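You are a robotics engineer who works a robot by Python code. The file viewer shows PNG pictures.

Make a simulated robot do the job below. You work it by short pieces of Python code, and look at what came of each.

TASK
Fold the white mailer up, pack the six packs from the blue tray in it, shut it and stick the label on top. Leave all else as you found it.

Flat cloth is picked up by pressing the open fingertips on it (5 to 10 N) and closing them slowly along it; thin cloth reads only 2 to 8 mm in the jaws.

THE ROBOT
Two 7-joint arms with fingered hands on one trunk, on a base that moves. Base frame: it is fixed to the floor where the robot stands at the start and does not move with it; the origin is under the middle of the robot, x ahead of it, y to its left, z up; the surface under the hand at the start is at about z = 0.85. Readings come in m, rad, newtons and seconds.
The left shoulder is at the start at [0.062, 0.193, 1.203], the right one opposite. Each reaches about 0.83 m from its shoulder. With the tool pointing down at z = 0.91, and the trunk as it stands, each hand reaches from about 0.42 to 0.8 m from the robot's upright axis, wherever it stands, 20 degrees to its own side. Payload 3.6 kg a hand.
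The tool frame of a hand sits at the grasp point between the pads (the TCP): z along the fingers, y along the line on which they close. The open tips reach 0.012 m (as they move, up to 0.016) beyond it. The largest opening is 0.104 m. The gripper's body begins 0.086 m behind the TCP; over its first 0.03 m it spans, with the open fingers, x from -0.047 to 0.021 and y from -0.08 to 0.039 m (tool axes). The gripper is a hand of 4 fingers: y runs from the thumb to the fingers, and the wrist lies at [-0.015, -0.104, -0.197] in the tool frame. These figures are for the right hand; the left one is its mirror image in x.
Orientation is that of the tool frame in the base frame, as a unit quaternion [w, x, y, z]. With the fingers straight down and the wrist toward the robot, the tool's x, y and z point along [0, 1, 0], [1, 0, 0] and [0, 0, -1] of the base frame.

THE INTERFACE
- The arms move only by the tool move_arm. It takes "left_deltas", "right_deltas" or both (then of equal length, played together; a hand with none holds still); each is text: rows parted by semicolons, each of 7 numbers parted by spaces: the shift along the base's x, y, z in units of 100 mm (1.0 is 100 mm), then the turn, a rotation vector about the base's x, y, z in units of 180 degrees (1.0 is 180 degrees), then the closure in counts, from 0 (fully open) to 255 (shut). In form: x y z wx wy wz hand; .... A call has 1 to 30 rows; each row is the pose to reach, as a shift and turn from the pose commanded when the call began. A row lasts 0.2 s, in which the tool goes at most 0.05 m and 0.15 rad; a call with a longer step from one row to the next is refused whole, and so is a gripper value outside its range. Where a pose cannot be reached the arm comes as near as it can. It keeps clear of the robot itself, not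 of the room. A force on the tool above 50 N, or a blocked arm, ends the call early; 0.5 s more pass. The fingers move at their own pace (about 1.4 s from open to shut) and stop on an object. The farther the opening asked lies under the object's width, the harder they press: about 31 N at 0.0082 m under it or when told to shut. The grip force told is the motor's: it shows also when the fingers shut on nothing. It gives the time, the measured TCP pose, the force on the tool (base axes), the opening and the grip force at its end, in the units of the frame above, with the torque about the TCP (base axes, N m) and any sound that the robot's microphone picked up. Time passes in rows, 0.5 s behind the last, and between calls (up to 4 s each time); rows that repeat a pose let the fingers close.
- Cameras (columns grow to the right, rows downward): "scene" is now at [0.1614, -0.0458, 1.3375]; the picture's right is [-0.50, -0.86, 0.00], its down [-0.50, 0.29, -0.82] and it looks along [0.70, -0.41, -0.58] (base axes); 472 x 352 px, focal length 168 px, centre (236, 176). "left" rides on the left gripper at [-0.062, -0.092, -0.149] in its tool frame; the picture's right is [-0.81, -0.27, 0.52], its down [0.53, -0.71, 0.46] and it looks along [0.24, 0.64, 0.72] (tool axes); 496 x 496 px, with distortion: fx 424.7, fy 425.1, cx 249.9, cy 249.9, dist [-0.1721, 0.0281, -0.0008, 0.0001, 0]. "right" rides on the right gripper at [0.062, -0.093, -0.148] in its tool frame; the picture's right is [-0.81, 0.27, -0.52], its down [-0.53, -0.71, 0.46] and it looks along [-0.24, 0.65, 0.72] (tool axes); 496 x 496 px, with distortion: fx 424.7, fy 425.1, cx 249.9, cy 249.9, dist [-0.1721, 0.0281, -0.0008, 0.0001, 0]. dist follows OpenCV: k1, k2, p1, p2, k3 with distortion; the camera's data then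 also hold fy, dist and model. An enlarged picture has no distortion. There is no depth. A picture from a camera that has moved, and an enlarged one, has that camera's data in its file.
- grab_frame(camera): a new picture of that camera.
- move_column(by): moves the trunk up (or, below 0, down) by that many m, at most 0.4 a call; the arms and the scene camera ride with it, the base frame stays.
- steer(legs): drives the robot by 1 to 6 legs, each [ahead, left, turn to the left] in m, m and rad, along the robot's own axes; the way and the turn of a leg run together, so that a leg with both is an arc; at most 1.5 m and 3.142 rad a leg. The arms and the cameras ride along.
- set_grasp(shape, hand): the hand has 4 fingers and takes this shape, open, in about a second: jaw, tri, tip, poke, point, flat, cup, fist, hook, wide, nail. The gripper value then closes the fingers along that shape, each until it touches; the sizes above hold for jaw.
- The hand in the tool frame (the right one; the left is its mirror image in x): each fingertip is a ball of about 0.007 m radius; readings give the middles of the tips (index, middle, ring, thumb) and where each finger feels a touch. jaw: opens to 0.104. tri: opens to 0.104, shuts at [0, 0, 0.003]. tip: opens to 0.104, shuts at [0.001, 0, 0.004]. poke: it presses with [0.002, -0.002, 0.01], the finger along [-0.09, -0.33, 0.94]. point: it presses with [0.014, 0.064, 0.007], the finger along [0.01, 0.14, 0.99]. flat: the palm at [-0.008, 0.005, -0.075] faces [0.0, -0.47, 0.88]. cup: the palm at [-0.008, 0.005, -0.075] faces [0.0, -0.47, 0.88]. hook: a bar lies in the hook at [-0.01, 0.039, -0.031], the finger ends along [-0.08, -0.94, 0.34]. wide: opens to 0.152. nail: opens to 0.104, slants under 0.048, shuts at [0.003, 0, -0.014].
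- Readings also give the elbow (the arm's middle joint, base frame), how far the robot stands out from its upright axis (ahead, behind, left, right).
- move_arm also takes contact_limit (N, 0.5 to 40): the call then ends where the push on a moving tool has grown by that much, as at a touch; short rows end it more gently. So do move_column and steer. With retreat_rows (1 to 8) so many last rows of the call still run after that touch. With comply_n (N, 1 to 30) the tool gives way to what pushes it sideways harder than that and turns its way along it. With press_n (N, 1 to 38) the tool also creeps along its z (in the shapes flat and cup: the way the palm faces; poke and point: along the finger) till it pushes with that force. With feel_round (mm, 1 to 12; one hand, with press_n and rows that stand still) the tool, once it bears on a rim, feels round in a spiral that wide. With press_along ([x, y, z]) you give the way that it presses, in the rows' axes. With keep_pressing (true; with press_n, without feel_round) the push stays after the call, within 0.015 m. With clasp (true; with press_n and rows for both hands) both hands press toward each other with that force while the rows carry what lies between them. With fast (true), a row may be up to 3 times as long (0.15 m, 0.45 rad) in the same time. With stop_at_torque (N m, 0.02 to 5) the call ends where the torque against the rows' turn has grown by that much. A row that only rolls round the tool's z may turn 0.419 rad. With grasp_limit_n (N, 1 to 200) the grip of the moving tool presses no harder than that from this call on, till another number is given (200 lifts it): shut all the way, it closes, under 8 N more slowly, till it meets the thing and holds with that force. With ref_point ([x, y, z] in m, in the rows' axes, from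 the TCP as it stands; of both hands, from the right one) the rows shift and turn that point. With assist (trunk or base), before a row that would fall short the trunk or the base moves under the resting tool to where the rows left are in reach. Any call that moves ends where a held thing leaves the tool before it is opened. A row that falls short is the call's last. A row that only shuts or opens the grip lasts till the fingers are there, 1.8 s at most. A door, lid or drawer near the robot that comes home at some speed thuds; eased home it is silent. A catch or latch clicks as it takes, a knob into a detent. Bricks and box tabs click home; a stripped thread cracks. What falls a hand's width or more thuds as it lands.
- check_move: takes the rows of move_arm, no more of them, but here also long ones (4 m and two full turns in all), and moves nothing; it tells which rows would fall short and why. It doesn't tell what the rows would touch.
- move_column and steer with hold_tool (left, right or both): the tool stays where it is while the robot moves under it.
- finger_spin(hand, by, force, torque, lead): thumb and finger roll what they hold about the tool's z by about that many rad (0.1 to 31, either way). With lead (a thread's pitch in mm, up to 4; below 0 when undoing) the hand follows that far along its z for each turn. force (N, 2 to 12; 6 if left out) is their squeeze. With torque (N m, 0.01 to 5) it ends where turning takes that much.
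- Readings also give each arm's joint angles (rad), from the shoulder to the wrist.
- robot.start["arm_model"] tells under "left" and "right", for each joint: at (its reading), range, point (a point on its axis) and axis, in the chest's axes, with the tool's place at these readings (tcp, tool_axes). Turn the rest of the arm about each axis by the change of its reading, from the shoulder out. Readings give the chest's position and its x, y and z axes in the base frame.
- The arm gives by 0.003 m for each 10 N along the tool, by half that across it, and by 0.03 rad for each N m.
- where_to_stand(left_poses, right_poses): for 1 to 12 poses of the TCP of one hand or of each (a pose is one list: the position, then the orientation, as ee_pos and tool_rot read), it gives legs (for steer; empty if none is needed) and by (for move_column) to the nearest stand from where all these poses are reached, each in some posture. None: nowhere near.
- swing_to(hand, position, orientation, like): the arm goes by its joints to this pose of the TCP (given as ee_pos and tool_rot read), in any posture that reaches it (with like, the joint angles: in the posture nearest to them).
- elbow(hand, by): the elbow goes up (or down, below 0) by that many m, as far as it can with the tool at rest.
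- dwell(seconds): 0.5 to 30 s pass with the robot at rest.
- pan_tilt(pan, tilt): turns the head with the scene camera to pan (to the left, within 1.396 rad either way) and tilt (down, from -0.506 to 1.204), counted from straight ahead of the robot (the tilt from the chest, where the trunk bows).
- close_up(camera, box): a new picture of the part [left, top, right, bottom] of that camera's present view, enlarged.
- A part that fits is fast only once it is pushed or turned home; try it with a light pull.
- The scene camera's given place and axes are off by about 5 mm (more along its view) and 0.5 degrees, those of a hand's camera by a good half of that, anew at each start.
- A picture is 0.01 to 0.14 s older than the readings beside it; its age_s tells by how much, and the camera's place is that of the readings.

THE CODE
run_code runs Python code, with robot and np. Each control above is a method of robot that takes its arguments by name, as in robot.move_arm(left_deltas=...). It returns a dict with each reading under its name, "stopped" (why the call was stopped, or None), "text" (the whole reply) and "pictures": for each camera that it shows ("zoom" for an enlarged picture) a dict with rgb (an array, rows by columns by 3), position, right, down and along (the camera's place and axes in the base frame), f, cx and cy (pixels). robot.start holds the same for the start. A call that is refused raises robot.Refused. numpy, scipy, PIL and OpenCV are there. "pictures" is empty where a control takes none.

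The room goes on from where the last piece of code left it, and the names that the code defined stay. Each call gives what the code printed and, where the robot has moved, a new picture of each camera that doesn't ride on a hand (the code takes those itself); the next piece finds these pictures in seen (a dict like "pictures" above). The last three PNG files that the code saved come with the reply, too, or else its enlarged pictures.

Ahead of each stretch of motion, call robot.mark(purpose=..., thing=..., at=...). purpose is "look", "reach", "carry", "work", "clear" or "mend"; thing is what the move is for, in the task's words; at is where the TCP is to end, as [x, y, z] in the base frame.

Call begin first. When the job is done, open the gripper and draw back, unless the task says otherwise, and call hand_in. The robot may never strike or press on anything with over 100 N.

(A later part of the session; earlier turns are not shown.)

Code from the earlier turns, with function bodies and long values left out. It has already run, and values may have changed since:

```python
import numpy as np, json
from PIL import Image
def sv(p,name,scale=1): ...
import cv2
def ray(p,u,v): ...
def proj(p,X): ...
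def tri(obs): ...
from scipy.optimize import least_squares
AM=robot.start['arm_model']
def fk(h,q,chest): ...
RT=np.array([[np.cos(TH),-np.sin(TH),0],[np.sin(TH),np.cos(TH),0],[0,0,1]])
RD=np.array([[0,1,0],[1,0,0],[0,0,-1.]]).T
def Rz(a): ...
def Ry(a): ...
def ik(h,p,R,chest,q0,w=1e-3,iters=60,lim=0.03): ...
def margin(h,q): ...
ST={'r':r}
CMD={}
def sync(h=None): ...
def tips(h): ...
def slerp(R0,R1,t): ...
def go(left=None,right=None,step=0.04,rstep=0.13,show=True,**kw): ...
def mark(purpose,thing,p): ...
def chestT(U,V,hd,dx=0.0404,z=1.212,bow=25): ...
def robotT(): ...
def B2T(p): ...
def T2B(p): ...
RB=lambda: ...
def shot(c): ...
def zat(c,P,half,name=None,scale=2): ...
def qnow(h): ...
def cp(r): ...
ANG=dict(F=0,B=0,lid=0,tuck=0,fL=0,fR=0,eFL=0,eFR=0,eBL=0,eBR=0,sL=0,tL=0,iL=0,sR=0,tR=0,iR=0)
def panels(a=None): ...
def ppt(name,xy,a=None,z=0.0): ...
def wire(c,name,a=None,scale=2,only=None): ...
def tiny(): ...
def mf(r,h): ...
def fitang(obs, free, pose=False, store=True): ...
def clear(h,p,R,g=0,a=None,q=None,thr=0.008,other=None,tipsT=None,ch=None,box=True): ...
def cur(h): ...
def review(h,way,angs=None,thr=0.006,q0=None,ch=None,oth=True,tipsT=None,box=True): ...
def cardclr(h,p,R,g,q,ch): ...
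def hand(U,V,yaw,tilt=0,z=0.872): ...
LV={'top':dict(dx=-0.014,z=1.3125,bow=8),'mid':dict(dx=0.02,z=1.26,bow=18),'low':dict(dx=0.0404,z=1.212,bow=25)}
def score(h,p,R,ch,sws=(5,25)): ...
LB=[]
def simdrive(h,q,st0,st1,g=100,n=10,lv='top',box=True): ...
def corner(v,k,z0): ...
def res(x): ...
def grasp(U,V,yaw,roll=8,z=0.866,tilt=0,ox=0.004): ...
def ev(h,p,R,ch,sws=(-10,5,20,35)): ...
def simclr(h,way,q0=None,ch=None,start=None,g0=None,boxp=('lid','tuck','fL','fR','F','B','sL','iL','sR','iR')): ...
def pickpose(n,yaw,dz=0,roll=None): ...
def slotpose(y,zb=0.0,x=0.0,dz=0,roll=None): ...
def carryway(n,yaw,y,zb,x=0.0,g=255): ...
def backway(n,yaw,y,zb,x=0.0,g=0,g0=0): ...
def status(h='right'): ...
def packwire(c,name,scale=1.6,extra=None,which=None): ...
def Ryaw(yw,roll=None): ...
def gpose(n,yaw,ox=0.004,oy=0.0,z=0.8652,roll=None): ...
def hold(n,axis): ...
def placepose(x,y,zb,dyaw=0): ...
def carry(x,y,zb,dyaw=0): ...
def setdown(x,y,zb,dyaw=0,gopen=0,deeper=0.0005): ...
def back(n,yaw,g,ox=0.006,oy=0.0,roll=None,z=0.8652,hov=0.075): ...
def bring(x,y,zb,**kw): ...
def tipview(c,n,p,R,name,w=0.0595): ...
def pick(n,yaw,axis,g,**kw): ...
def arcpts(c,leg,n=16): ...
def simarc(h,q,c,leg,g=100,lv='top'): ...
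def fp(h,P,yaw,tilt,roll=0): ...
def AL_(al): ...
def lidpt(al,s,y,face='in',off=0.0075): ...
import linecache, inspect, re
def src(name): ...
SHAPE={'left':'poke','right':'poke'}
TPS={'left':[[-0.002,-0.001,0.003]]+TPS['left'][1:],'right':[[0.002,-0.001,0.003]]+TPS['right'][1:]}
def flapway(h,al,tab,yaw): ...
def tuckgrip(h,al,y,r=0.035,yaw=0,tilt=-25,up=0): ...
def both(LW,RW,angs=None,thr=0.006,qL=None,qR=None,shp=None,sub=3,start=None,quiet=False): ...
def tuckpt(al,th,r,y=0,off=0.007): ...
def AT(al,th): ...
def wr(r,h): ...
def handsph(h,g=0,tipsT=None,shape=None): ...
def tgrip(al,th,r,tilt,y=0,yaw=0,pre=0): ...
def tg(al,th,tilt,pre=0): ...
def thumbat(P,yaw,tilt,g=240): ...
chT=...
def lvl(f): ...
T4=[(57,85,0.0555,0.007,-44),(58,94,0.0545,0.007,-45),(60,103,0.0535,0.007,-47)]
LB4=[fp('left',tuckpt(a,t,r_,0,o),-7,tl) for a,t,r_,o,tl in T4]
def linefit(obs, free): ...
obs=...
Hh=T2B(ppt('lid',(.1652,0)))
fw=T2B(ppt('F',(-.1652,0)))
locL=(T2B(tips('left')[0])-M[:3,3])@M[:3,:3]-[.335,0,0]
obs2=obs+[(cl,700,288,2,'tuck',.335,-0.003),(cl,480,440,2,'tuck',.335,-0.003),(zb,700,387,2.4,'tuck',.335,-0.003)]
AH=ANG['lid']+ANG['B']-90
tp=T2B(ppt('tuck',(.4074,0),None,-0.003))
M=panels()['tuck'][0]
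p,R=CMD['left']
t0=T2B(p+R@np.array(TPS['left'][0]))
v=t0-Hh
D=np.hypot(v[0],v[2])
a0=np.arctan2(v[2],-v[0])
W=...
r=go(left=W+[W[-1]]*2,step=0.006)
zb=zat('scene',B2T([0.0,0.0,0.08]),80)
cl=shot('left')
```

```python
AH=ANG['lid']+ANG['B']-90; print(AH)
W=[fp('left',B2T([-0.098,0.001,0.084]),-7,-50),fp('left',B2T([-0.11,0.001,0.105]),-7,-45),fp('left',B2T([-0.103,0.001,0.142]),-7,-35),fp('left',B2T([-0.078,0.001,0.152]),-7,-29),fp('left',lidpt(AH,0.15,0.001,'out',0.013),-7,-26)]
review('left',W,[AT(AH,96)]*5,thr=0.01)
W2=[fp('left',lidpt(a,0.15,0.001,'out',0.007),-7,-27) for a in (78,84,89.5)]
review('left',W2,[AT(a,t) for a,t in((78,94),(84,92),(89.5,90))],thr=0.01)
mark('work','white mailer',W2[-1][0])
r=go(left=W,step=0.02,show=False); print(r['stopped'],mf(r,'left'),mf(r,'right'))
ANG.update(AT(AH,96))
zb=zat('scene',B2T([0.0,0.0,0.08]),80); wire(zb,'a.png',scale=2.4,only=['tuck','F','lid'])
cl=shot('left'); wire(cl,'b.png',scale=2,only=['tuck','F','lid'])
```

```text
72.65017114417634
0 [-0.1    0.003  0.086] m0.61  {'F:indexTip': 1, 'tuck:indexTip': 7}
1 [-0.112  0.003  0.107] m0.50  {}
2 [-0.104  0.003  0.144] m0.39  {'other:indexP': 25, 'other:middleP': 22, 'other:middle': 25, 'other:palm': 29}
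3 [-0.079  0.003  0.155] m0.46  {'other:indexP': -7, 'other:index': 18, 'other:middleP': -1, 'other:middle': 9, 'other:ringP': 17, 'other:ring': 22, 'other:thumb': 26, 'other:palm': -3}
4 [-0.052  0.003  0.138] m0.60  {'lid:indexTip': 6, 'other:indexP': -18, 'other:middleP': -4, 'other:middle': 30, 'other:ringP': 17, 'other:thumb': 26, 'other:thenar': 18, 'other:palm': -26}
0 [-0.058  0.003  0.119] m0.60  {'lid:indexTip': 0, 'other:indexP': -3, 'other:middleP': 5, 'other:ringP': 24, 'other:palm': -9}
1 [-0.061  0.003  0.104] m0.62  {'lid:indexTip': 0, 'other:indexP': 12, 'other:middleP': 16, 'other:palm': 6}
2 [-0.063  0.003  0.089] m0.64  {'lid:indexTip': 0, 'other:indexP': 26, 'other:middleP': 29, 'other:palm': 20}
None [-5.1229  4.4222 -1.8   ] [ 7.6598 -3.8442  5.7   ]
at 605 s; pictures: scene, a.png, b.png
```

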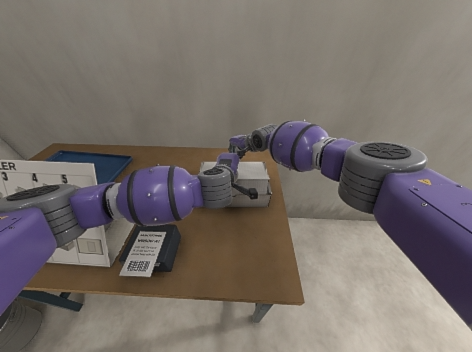

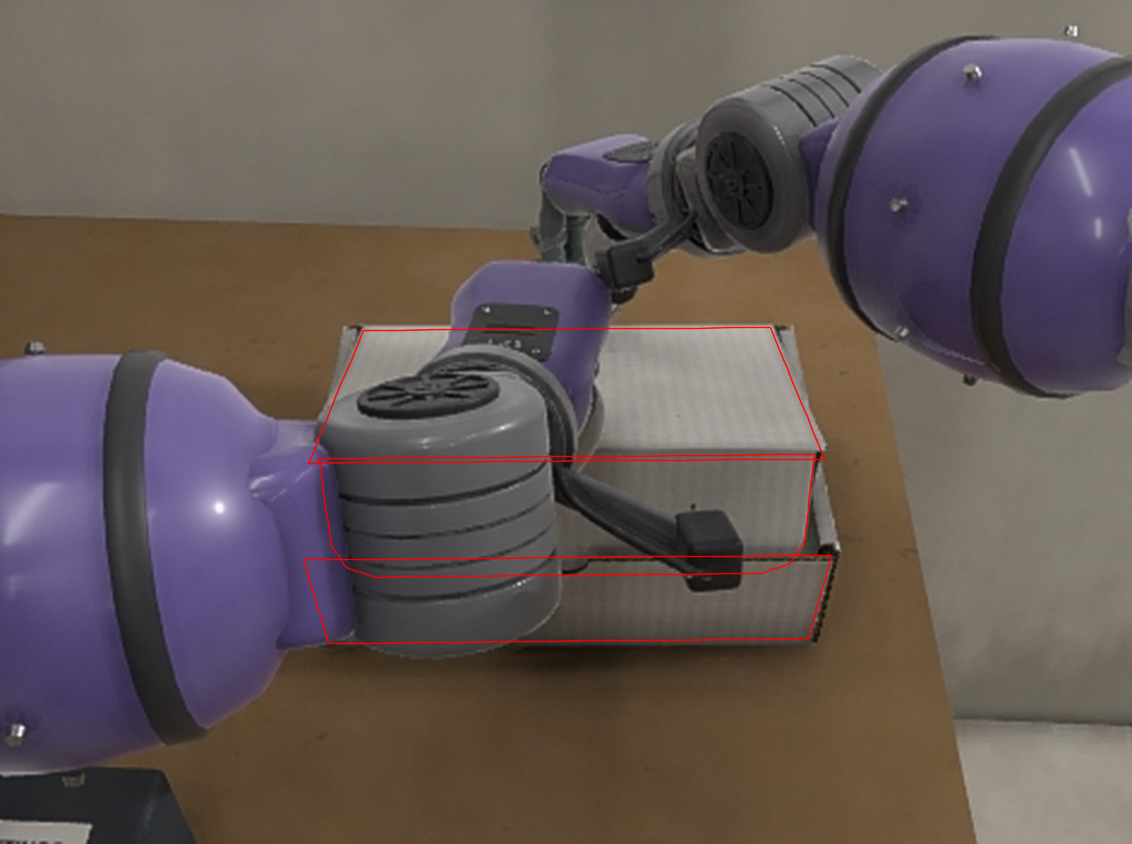

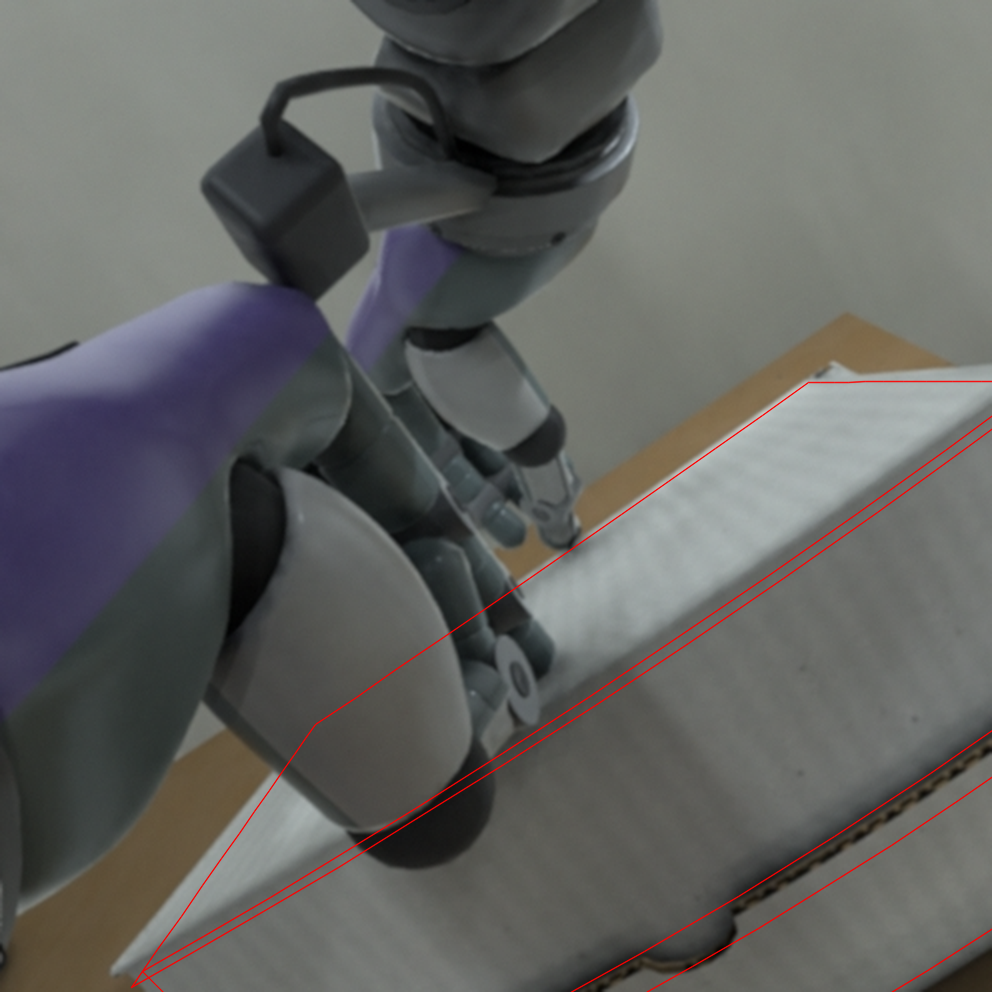

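```python
W2=[fp('left',lidpt(AH,0.157,0.001,'out',0.011),-7,-33),fp('left',lidpt(AH+1,0.158,0.001,'out',0.007),-7,-39)]+[fp('left',lidpt(a,0.157,0.001,'out',0.007),-7,tl) for a,tl in ((79,-38),(85,-35),(89.5,-32))]
AA=[AT(AH,96),AT(AH+1,96),AT(79,94),AT(85,92),AT(89.5,90)]
q=qnow('left'); o=cur('right'); worst=[]
for w,a in zip(W2,AA):
    q,e=ik('left',*w[:2],chT(),q); c_=clear('left',*w,a,q,0.008,o); print(T2B(w[0]).round(3),c_); worst.append(min([v for k,v in c_.items() if k.startswith(('other','disp','label','card'))]+[99]))
print(worst)
if worst[0]>-8 and min(worst[1:])>5:
    mark('mend','white mailer',W2[1][0])
    r=go(left=W2[:2],step=0.008,rstep=0.07,show=False); print(r['stopped'],mf(r,'left'),mf(r,'right'))
    mark('work','white mailer',W2[-1][0])
    r=go(left=W2[2:]+[W2[-1]]*2,step=0.01); print(mf(r,'left'),mf(r,'right'),T2B(tips('left')[0]))
    ANG.update(AT(89,90))
    zb=zat('scene',B2T([0.0,0.0,0.08]),70); wire(zb,'a.png',scale=2.4,only=['F','lid'])
    cl=shot('left'); sv(cl,'b.png',2); cr=shot('right'); sv(cr,'c.png',2)
```

```text
[-0.059  0.003  0.138] {'lid:indexTip': 4, 'other:indexP': -11, 'other:middleP': 3, 'other:middle': 29, 'other:ringP': 23, 'other:palm': -12}
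[-0.063  0.003  0.132] {'lid:indexTip': 0, 'tuck:indexTip': 6, 'other:indexP': 0, 'other:middleP': 11, 'other:ringP': 29, 'other:palm': 1}
[-0.066  0.003  0.118] {'lid:indexTip': 0, 'tuck:indexTip': 7, 'other:indexP': 11, 'other:middleP': 19, 'other:palm': 11}
[-0.069  0.003  0.102] {'lid:indexTip': 0, 'tuck:indexTip': 7, 'other:indexP': 24, 'other:middleP': 29, 'other:palm': 21}
[-0.07   0.003  0.089] {'lid:indexTip': 0, 'tuck:indexTip': 7, 'other:palm': 29}
[-12, 0, 11, 21, 29]
at 605 s; pictures: none, as the robot has not moved
```

```python
mark('mend','white mailer',W2[1][0])
r=go(left=W2[:2],step=0.008,rstep=0.07,show=False); print(r['stopped'],mf(r,'left'),mf(r,'right'))
if not r.get('bad'):
    mark('work','white mailer',W2[-1][0])
    r=go(left=W2[2:]+[W2[-1]]*2,step=0.01); print(mf(r,'left'),mf(r,'right'),T2B(tips('left')[0]))
ANG.update(AT(89,90))
zb=zat('scene',B2T([0.0,0.0,0.08]),70); wire(zb,'a.png',scale=2.4,only=['F','lid'])
cl=shot('left'); sv(cl,'b.png',2); cr=shot('right'); sv(cr,'c.png',2)
```

```text
None [ 0.8058 -0.3012  0.8   ] [ 0.1629 -0.9917  8.7   ]
  >> left_mean force: [-0.28, -0.06, 0.78]
  >> right_mean force: [-2.58, -0.98, 6.46]
  >> right_still pressing with: 8
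  >> right_touch: [-, -, -, [0.0041, -0.013, 0.0111]]
  >> left joints allow a turn about the tool's z of: [1.745, -1.047]
  >> stops so far: 1
t 608.8 stopped None
L p [0.3003 0.1986 0.9409] F [-0.9 -0.3  0.4] w 0.0001 g 0.2 q [ 1.26  0.56 -1.55  1.89 -0.24 -1.28  1.59] elb [0.03 0.5  1.1 ]
R p [0.4566 0.2043 0.9457] F [-1.2 -1.6  6.1] w 0.0092 g 0.1 q [ 1.67  0.12 -1.75  0.75  1.46 -0.4   0.15] elb [ 0.11 -0.04  1.19]
[-0.2548 -0.1306  0.78  ] [-2.2374 -1.6159  6.46  ] [-0.0665 -0.0015  0.0868]
at 609 s; pictures: scene, a.png, b.png, c.png
```

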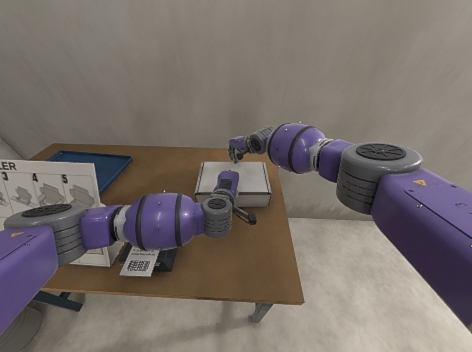

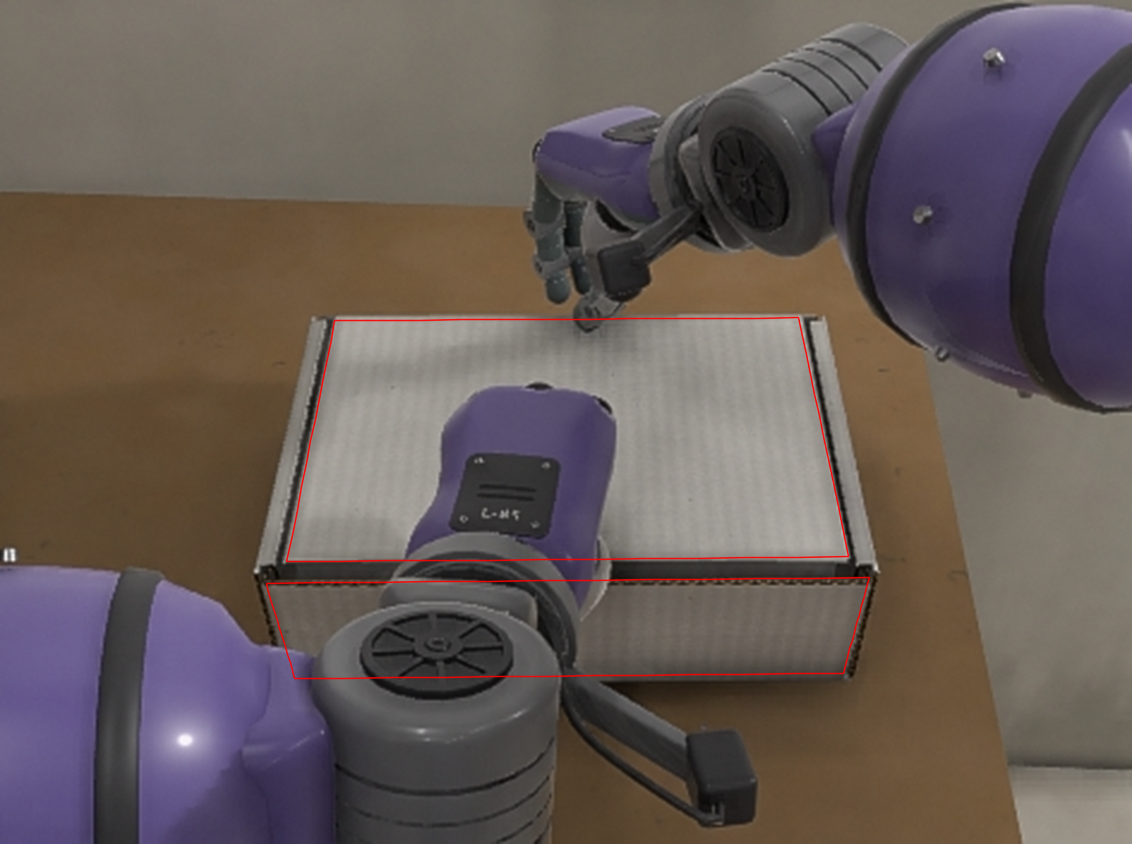

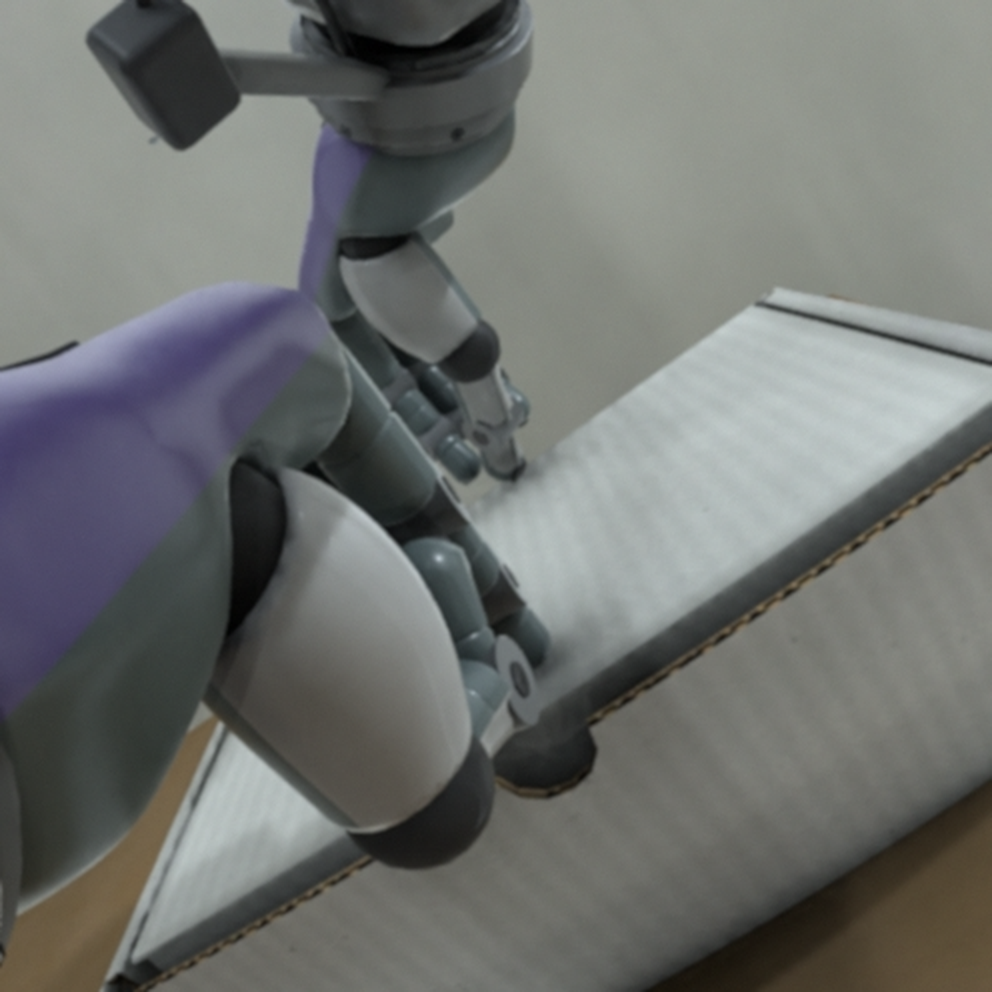

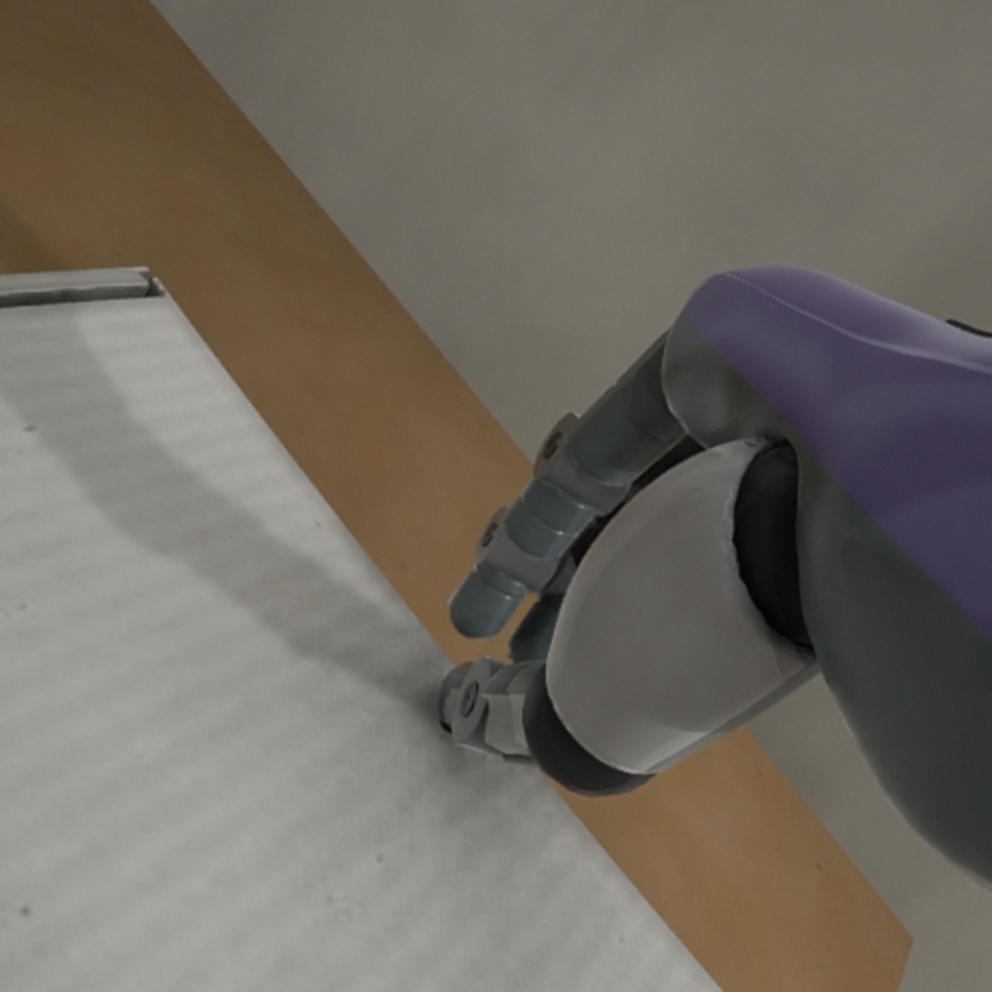

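```python
sync('right'); p0,R0=CMD['right']
RSb=thumbat(B2T([0.04,-0.13,0.16]),38,-25,240)
RW=[(p0+[0,0,0.02],R0,240),(p0*0.6+RSb[0]*0.4+[0,0,0.025],slerp(R0,RSb[1],0.4),240),RSb]
q=qnow('right'); o=cur('left'); ok=True
for w in RW:
    q,e=ik('right',*w[:2],chT(),q); c_=clear('right',*w,None,q,0.008,o); print(T2B(w[0]).round(3),round(margin('right',q).min(),2),c_); ok&=all(v>8 for v in c_.values())
if ok:
    mark('clear','white mailer',RSb[0])
    r=go(right=RW,step=0.04,show=False); print(r['stopped'],mf(r,'left'),T2B(tips('left')[0]))
    p,R=CMD['left']; mark('work','white mailer',p-[0,0,0.004])
    r=go(left=[(p-[0,0,0.008],R,0)],step=0.002,contact_limit=4,show=False); print(r['stopped'],mf(r,'left'),T2B(tips('left')[0]))
    sync('left'); p,R=CMD['left']
    mark('clear','white mailer',p+[-0.02,0.01,0.05])
    r=go(left=[(p+[0,0,0.012],R,0),(p+[-0.02,0.01,0.05],R,0)],step=0.02)
    zb=zat('scene',B2T([0.0,0.0,0.08]),70); wire(zb,'a.png',scale=2.4,only=['F','lid'])
    cl=shot('left'); sv(cl,'b.png',2); cr=shot('right'); sv(cr,'c.png',2)
```

```text
[ 0.085 -0.003  0.113] 0.54 {}
[ 0.069 -0.052  0.147] 0.79 {}
[ 0.046 -0.125  0.167] 0.91 {}
None [ 0.8202 -1.1257  1.2   ] [-0.0714 -0.0011  0.0847]
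  >> left_touch: [[-0.0015, -0.0021, 0.0077], -, -, -]
  >> left joints allow a turn about the tool's z of: [1.745, -2.269]
  >> stops so far: 1
  >> stopped in row 4 (left hand): the force on the tool changed by as much as was asked; the commanded pose now lies on the row's line, as far along as the tool got
t 612.4 stopped stopped in row 4 (left hand): the force on the tool changed by as much as was asked; the commanded pose now lies on the row's line, as far along as the tool got
L p [0.3016 0.1992 0.9341] F [-1.   0.1  2.1] w 0.0001 g 0.1 q [ 1.25  0.55 -1.55  1.88 -0.26 -1.28  1.6 ] elb [0.03 0.5  1.1 ]
R p [0.4272 0.082  1.0151] F [ 0.2 -0.7  0.9] w 0.0069 g 0.0 q [ 1.67  0.65 -1.6   1.27  1.72 -0.3  -0.29] elb [ 0.06 -0.19  1.21]
stopped in row 4 (left hand): the force on the tool changed by as much as was asked; the commanded pose now lies on the row's line, as far along as the tool got [-0.973   0.1528  2.1   ] [-0.0692 -0.0005  0.0787]
  >> left joints allow a turn about the tool's z of: [1.571, -1.745]
  >> stops so far: 1
t 614.3 stopped None
L p [0.2808 0.2082 0.9841] F [-0.3 -0.5 -0.5] w 0.0001 g 0.2 q [ 1.31  0.62 -1.52  2.07 -0.17 -1.39  1.53] elb [0.03 0.52 1.12]
R p [0.4276 0.0818 1.015 ] F [ 0.5 -0.  -0.9] w 0.0069 g 0.1 q [ 1.67  0.65 -1.6   1.28  1.72 -0.3  -0.29] elb [ 0.06 -0.19  1.21]
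at 614 s; pictures: scene, a.png, b.png, c.png
```

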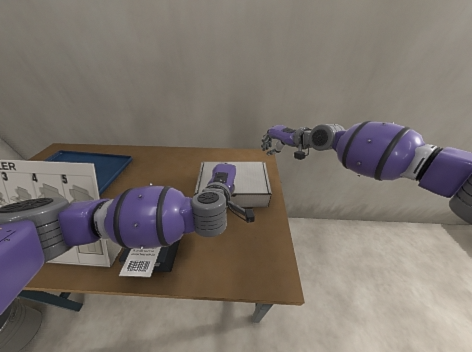

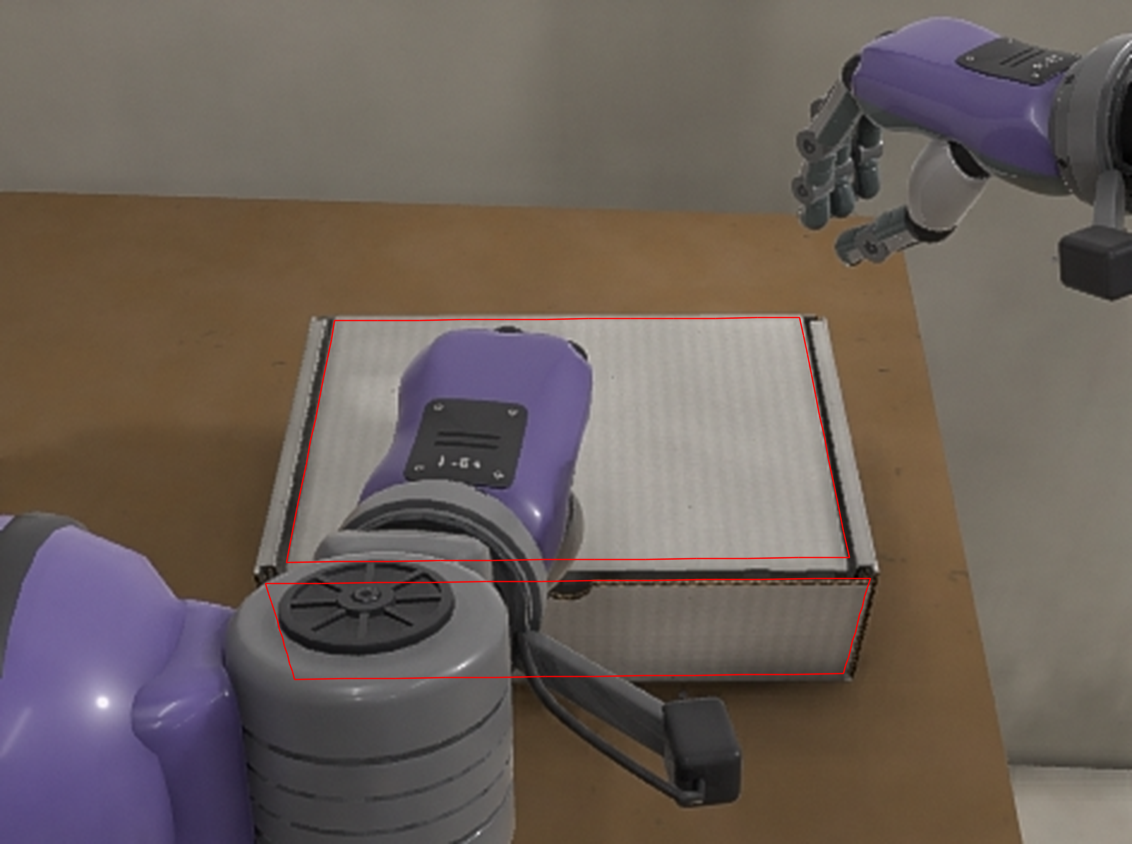

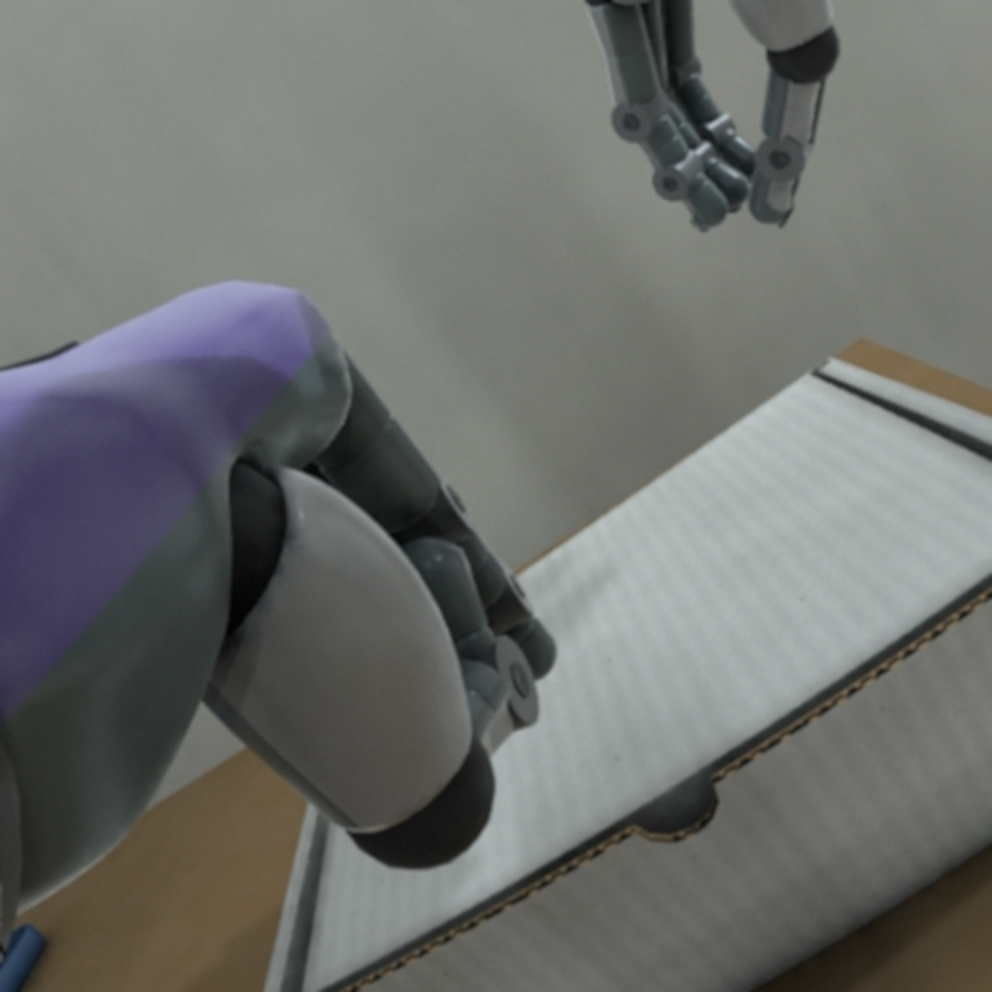

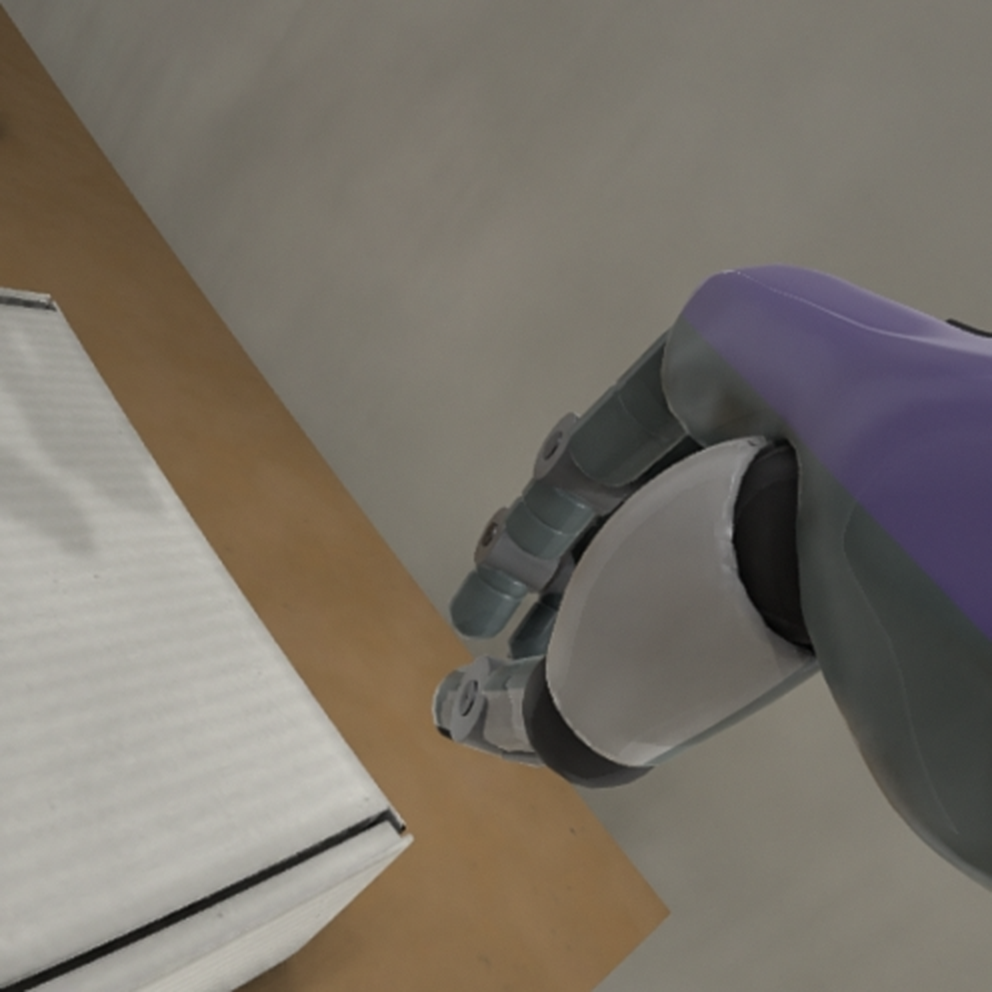

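```python
zd=zat('scene',[0.07,0.42,0.92],42,'a.png',2.4); print(LB)
im=np.array(Image.open('a.png'))
for P in np.array(LB if not isinstance(LB,dict) else list(LB.values())):
    u,v=proj(zd,P)[0]*2.4; cv2.circle(im,(int(u),int(v)),4,(255,0,0),1)
Image.fromarray(im).save('a.png')
def hp(P,yaw,tilt,g=0): 
    R=Rz(yaw)@Ry(tilt)@RD; return (np.asarray(P,float)-R@np.array([0,0,0.003]),R,g)
SHAPE['left']='jaw'
c=robotT(); chn=chT(); rel=(chn[0]-[c[0],c[1],0])@Rz(c[2]); bow=np.degrees(np.arcsin(-(Rz(c[2]).T@chn[1])[2,0])); print(c,rel,bow)
LV['now']=dict(dx=rel[0],z=rel[2],bow=bow)
for lv in('now','top'):
  for U in(-0.36,-0.42,-0.48):
    for yw,tl in((0,-60),(-12,-60),(-12,-70)):
        ch=chestT(U,c[1],c[2],**LV[lv]); q=qnow('left'); p0,R0=fk('left',q,ch)[:2]; w=hp([0.028,0.418,0.924],yw,tl,150); pre=hp([-0.02,0.42,0.935],yw,tl,150)
        m=9;E=0
        for t in np.linspace(0,1,10):
            q,e=ik('left',p0*(1-t)+pre[0]*t,slerp(R0,pre[1],t),ch,q); m=min(m,margin('left',q).min()); E=max(E,e)
        q,e=ik('left',*w[:2],ch,q); P=fk('left',q,ch)[2]
        print(lv,U,yw,tl,'m%.2f %.2f e%.3f'%(m,margin('left',q).min(),max(E,e)),q.round(2),'elb',(P[3]-[U,c[1],0]).round(2),'wr',(P[5]-[U,c[1],0]).round(2),{k:v for k,v in clear('left',*w,None,q,0.02,None,None,ch,False).items() if 'Tip' not in k and not k.startswith(('label','disp'))})
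SHAPE['left']='poke'
```

```text
[array([0.1305, 0.4581, 0.9262]), array([0.1304, 0.3812, 0.9283]), array([0.0172, 0.3802, 0.9253]), array([0.0159, 0.4562, 0.9263]), array([0.0429, 0.3695, 0.9227])]
[   -0.2403     0.1676 -2648.5725] [-0.0108  0.0178  1.2692] 17.583435281339383
now -0.36 0 -60 m0.03 0.03 e0.094 [-1.12 -0.37 -0.19  1.53 -1.19 -1.98  2.97] elb [0.23 0.17 1.19] wr [0.16 0.19 0.91] {}
now -0.36 -12 -60 m0.03 0.03 e0.109 [-1.12 -0.37 -0.24  1.44 -1.35 -1.98  2.97] elb [0.23 0.17 1.19] wr [0.16 0.22 0.92] {}
now -0.36 -12 -70 m0.03 0.03 e0.125 [-1.12 -0.37 -0.16  1.43 -1.36 -1.98  2.97] elb [0.23 0.17 1.19] wr [0.18 0.21 0.91] {}
now -0.42 0 -60 m0.03 0.03 e0.085 [-1.12 -0.37 -0.01  1.47 -1.18 -1.8   2.97] elb [0.23 0.17 1.19] wr [0.22 0.19 0.9 ] {}
now -0.42 -12 -60 m0.03 0.03 e0.107 [-1.12 -0.37 -0.05  1.4  -1.34 -1.82  2.97] elb [0.23 0.17 1.19] wr [0.22 0.21 0.91] {}
now -0.42 -12 -70 m0.03 0.03 e0.110 [-1.12 -0.37 -0.05  1.41 -1.35 -1.93  2.97] elb [0.23 0.17 1.19] wr [0.22 0.21 0.91] {}
now -0.48 0 -60 m0.03 0.03 e0.085 [-1.12 -0.37  0.2   1.4  -1.18 -1.58  2.97] elb [0.24 0.16 1.19] wr [0.29 0.19 0.91] {}
now -0.48 -12 -60 m0.03 0.03 e0.111 [-1.12 -0.37  0.16  1.36 -1.34 -1.6   2.97] elb [0.24 0.16 1.19] wr [0.28 0.21 0.91] {}
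now -0.48 -12 -70 m0.03 0.03 e0.112 [-1.12 -0.37  0.15  1.37 -1.35 -1.73  2.97] elb [0.24 0.16 1.19] wr [0.28 0.2  0.91] {}
top -0.36 0 -60 m0.03 0.03 e0.108 [-1.12 -0.37 -0.13  1.36 -1.15 -1.97  2.97] elb [0.22 0.16 1.19] wr [0.16 0.18 0.91] {}
top -0.36 -12 -60 m0.03 0.03 e0.115 [-1.12 -0.37 -0.18  1.28 -1.3  -1.98  2.97] elb [0.22 0.16 1.19] wr [0.16 0.21 0.92] {}
top -0.36 -12 -70 m0.03 0.03 e0.130 [-1.12 -0.37 -0.1   1.26 -1.33 -1.98  2.97] elb [0.22 0.16 1.19] wr [0.18 0.21 0.91] {}
top -0.42 0 -60 m0.03 0.03 e0.094 [-1.12 -0.37  0.08  1.29 -1.17 -1.77  2.97] elb [0.23 0.15 1.19] wr [0.23 0.18 0.91] {}
top -0.42 -12 -60 m0.03 0.03 e0.114 [-1.12 -0.37  0.03  1.23 -1.33 -1.8   2.97] elb [0.23 0.16 1.19] wr [0.22 0.2  0.91] {}
top -0.42 -12 -70 m0.03 0.03 e0.116 [-1.12 -0.37  0.03  1.24 -1.34 -1.91  2.97] elb [0.23 0.16 1.19] wr [0.22 0.2  0.91] {}
top -0.48 0 -60 m0.03 0.03 e0.091 [-1.12 -0.37  0.29  1.23 -1.22 -1.55  2.97] elb [0.23 0.15 1.19] wr [0.29 0.18 0.91] {}
top -0.48 -12 -60 m0.03 0.03 e0.118 [-1.12 -0.37  0.25  1.19 -1.36 -1.57  2.97] elb [0.23 0.15 1.19] wr [0.28 0.2  0.91] {}
top -0.48 -12 -70 m0.03 0.03 e0.137 [-1.12 -0.37  0.16  1.32 -1.36 -1.7   2.97] elb [0.23 0.15 1.19] wr [0.25 0.17 0.9 ] {}
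at 614 s; pictures: a.png
```

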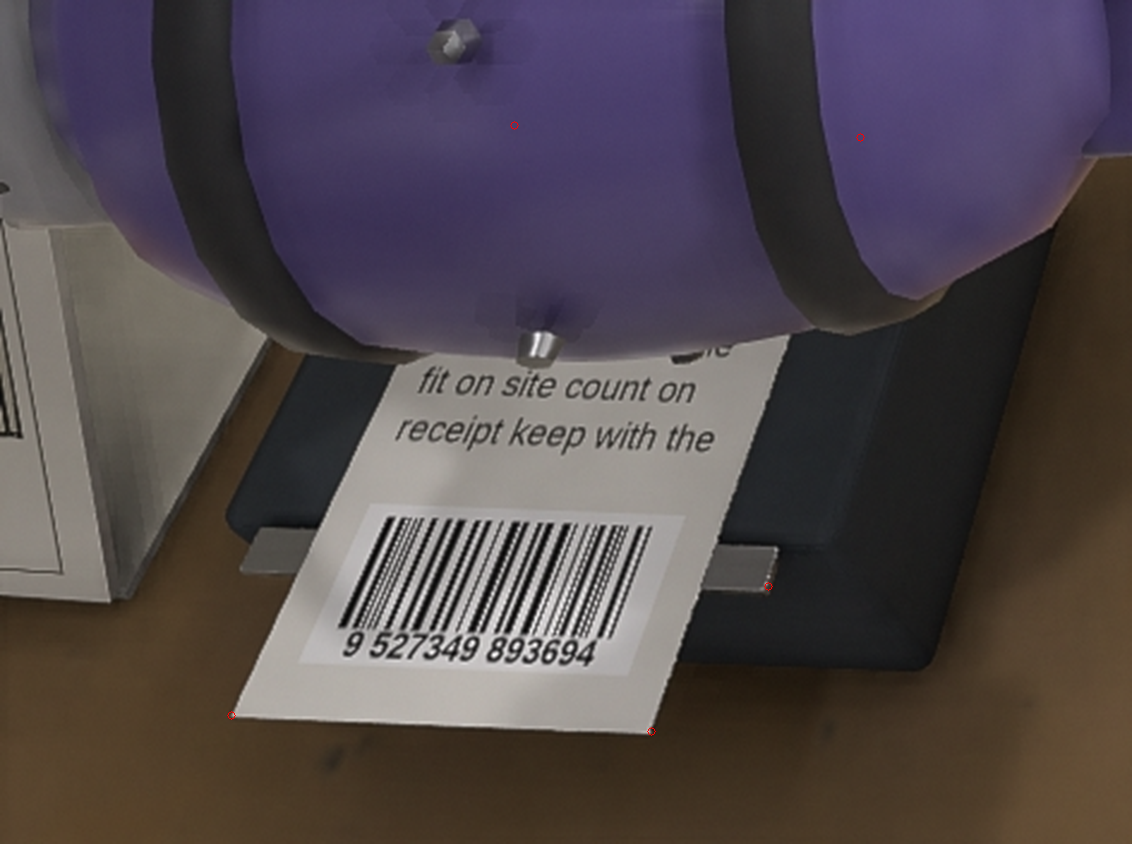

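```python
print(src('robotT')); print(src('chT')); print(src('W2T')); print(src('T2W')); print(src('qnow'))
print([l for l in ST['r']['text'].split('\n') if l.startswith(('robot x','stands out','chest','head'))])
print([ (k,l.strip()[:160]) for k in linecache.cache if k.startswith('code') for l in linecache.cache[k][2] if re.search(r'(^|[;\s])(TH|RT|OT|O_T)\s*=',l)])
tiny()
```

```text
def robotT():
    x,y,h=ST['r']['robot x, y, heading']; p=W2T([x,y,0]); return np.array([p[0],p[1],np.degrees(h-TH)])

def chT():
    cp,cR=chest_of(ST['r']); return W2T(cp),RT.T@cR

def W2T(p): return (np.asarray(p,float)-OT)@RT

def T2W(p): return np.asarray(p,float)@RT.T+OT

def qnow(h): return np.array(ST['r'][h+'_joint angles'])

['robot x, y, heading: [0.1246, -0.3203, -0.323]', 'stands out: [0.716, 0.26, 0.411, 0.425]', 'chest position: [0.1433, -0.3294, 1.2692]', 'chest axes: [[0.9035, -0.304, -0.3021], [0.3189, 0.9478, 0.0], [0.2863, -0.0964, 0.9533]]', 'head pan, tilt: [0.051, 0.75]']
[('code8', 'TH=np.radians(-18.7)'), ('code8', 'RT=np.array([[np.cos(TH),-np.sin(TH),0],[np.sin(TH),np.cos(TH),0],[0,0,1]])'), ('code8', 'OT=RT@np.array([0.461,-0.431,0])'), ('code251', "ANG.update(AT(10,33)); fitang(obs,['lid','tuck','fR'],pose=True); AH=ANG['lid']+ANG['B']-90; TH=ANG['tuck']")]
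at 614 s; pictures: none.png
```

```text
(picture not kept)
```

```python
TH=np.radians(-18.7); assert abs(np.arctan2(RT[1,0],RT[0,0])-TH)<1e-9
SHAPE['left']='jaw'
c=robotT(); chn=chT(); rel=(chn[0]-[c[0],c[1],0])@Rz(c[2]); bow=np.degrees(np.arcsin(-(Rz(c[2]).T@chn[1])[2,0])); print(c,rel,bow)
LV['now']=dict(dx=rel[0],z=rel[2],bow=bow)
for lv in('now','top'):
  for U in(-0.36,-0.42,-0.48):
    for yw,tl in((0,-60),(-12,-60),(-12,-70)):
        ch=chestT(U,c[1],c[2],**LV[lv]); q=qnow('left'); p0,R0=fk('left',q,ch)[:2]; w=hp([0.028,0.418,0.924],yw,tl,150); pre=hp([-0.02,0.42,0.935],yw,tl,150)
        m=9;E=0
        for t in np.linspace(0,1,10):
            q,e=ik('left',p0*(1-t)+pre[0]*t,slerp(R0,pre[1],t),ch,q); m=min(m,margin('left',q).min()); E=max(E,e)
        q,e=ik('left',*w[:2],ch,q); P=fk('left',q,ch)[2]
        print(lv,U,yw,tl,'m%.2f %.2f e%.3f'%(m,margin('left',q).min(),max(E,e)),q.round(2),'elb',(P[3]-[U,c[1],0]).round(2),'wr',(P[5]-[U,c[1],0]).round(2),{k:v for k,v in clear('left',*w,None,q,0.02,None,None,ch,False).items() if 'Tip' not in k and not k.startswith(('label','disp'))})
SHAPE['left']='poke'; print(AM['left']['rg'].round(2)); tiny()
```

```text
[-0.2403  0.1676  0.1935] [ 0.0206 -0.0027  1.2692] 17.583435281339383
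now -0.36 0 -60 m0.21 0.45 e0.000 [ 0.87  1.17 -1.81  2.06 -1.35 -1.5   2.26] elb [0.11 0.47 1.13] wr [0.16 0.27 0.93] {}
now -0.36 -12 -60 m0.22 0.52 e0.000 [ 0.88  1.26 -1.8   2.   -1.53 -1.3   2.47] elb [0.1  0.48 1.16] wr [0.17 0.31 0.93] {}
now -0.36 -12 -70 m0.26 0.47 e0.000 [ 0.85  1.16 -1.81  1.84 -1.65 -1.49  2.54] elb [0.11 0.47 1.13] wr [0.17 0.31 0.89] {}
now -0.42 0 -60 m0.29 0.56 e0.000 [ 0.94  1.11 -1.73  1.96 -1.25 -1.37  2.28] elb [0.13 0.46 1.13] wr [0.22 0.27 0.93] {}
now -0.42 -12 -60 m0.29 0.50 e0.000 [ 0.95  1.19 -1.71  1.89 -1.45 -1.17  2.5 ] elb [0.12 0.47 1.15] wr [0.23 0.31 0.93] {}
now -0.42 -12 -70 m0.32 0.41 e0.000 [ 0.91  1.1  -1.73  1.73 -1.58 -1.37  2.6 ] elb [0.13 0.46 1.12] wr [0.23 0.31 0.89] {}
now -0.48 0 -60 m0.36 0.69 e0.000 [ 1.01  1.03 -1.65  1.81 -1.17 -1.24  2.31] elb [0.16 0.45 1.12] wr [0.28 0.27 0.93] {}
now -0.48 -12 -60 m0.36 0.45 e0.000 [ 1.01  1.11 -1.63  1.74 -1.41 -1.05  2.55] elb [0.14 0.46 1.14] wr [0.29 0.31 0.93] {}
now -0.48 -12 -70 m0.38 0.34 e0.000 [ 0.98  1.01 -1.67  1.59 -1.55 -1.25  2.67] elb [0.15 0.44 1.11] wr [0.29 0.31 0.89] {}
top -0.36 0 -60 m0.29 0.51 e0.000 [ 0.76  1.02 -1.86  1.82 -1.3  -1.49  2.37] elb [0.1  0.45 1.15] wr [0.16 0.27 0.93] {}
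top -0.36 -12 -60 m0.29 0.44 e0.000 [ 0.77  1.1  -1.85  1.76 -1.49 -1.32  2.56] elb [0.1  0.46 1.17] wr [0.17 0.31 0.93] {}
top -0.36 -12 -70 m0.31 0.36 e0.000 [ 0.73  1.   -1.86  1.58 -1.59 -1.51  2.64] elb [0.1  0.44 1.14] wr [0.17 0.31 0.89] {}
top -0.42 0 -60 m0.35 0.60 e0.000 [ 0.82  0.96 -1.78  1.7  -1.23 -1.36  2.41] elb [0.13 0.43 1.15] wr [0.22 0.27 0.93] {}
top -0.42 -12 -60 m0.35 0.38 e0.000 [ 0.83  1.03 -1.78  1.63 -1.45 -1.19  2.62] elb [0.12 0.45 1.16] wr [0.23 0.31 0.93] {}
top -0.42 -12 -70 m0.36 0.28 e0.000 [ 0.79  0.93 -1.79  1.45 -1.56 -1.39  2.72] elb [0.13 0.43 1.14] wr [0.23 0.31 0.89] {}
top -0.48 0 -60 m0.41 0.55 e0.000 [ 0.88  0.88 -1.72  1.53 -1.19 -1.23  2.45] elb [0.15 0.42 1.14] wr [0.28 0.27 0.93] {}
top -0.48 -12 -60 m0.39 0.31 e0.000 [ 0.88  0.94 -1.71  1.46 -1.44 -1.07  2.7 ] elb [0.14 0.43 1.15] wr [0.29 0.31 0.93] {}
top -0.48 -12 -70 m0.28 0.19 e0.000 [ 0.84  0.83 -1.74  1.26 -1.54 -1.29  2.82] elb [0.15 0.4  1.13] wr [0.29 0.31 0.89] {}
[[-1.15  2.97]
 [-0.4   2.57]
 [-2.57  2.57]
 [ 0.03  2.51]
 [-2.86  2.86]
 [-2.01  2.01]
 [-3.    3.  ]]
at 614 s; pictures: none.png
```

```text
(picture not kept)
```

```python
c=robotT(); leg=[-0.18,0,0]
SHAPE['left']='jaw'
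for h in('left','right'): print(h,simarc(h,qnow(h),c,leg,0 if h=='left' else 240,lv='now'))
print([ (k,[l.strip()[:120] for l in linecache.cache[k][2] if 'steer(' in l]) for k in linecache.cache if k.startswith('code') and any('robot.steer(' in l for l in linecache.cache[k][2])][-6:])
zs=shot('scene'); sv(zs,'a.png',2)
```

```text
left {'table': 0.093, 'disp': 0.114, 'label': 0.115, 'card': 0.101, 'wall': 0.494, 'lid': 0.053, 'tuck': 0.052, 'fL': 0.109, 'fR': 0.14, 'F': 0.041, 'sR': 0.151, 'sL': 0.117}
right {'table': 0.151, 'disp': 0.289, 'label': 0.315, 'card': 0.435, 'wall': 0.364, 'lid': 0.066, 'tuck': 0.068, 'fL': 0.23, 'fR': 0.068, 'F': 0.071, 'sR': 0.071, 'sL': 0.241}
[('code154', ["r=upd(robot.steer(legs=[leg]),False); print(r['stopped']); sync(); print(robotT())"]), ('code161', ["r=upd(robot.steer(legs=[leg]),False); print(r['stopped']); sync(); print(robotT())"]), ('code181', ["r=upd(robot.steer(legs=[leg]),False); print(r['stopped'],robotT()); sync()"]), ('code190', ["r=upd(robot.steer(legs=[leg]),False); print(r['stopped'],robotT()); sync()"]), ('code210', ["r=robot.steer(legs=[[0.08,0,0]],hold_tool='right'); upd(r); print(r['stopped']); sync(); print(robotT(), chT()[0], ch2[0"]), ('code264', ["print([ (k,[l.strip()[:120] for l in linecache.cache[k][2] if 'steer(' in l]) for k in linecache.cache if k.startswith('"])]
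at 614 s; pictures: a.png
```

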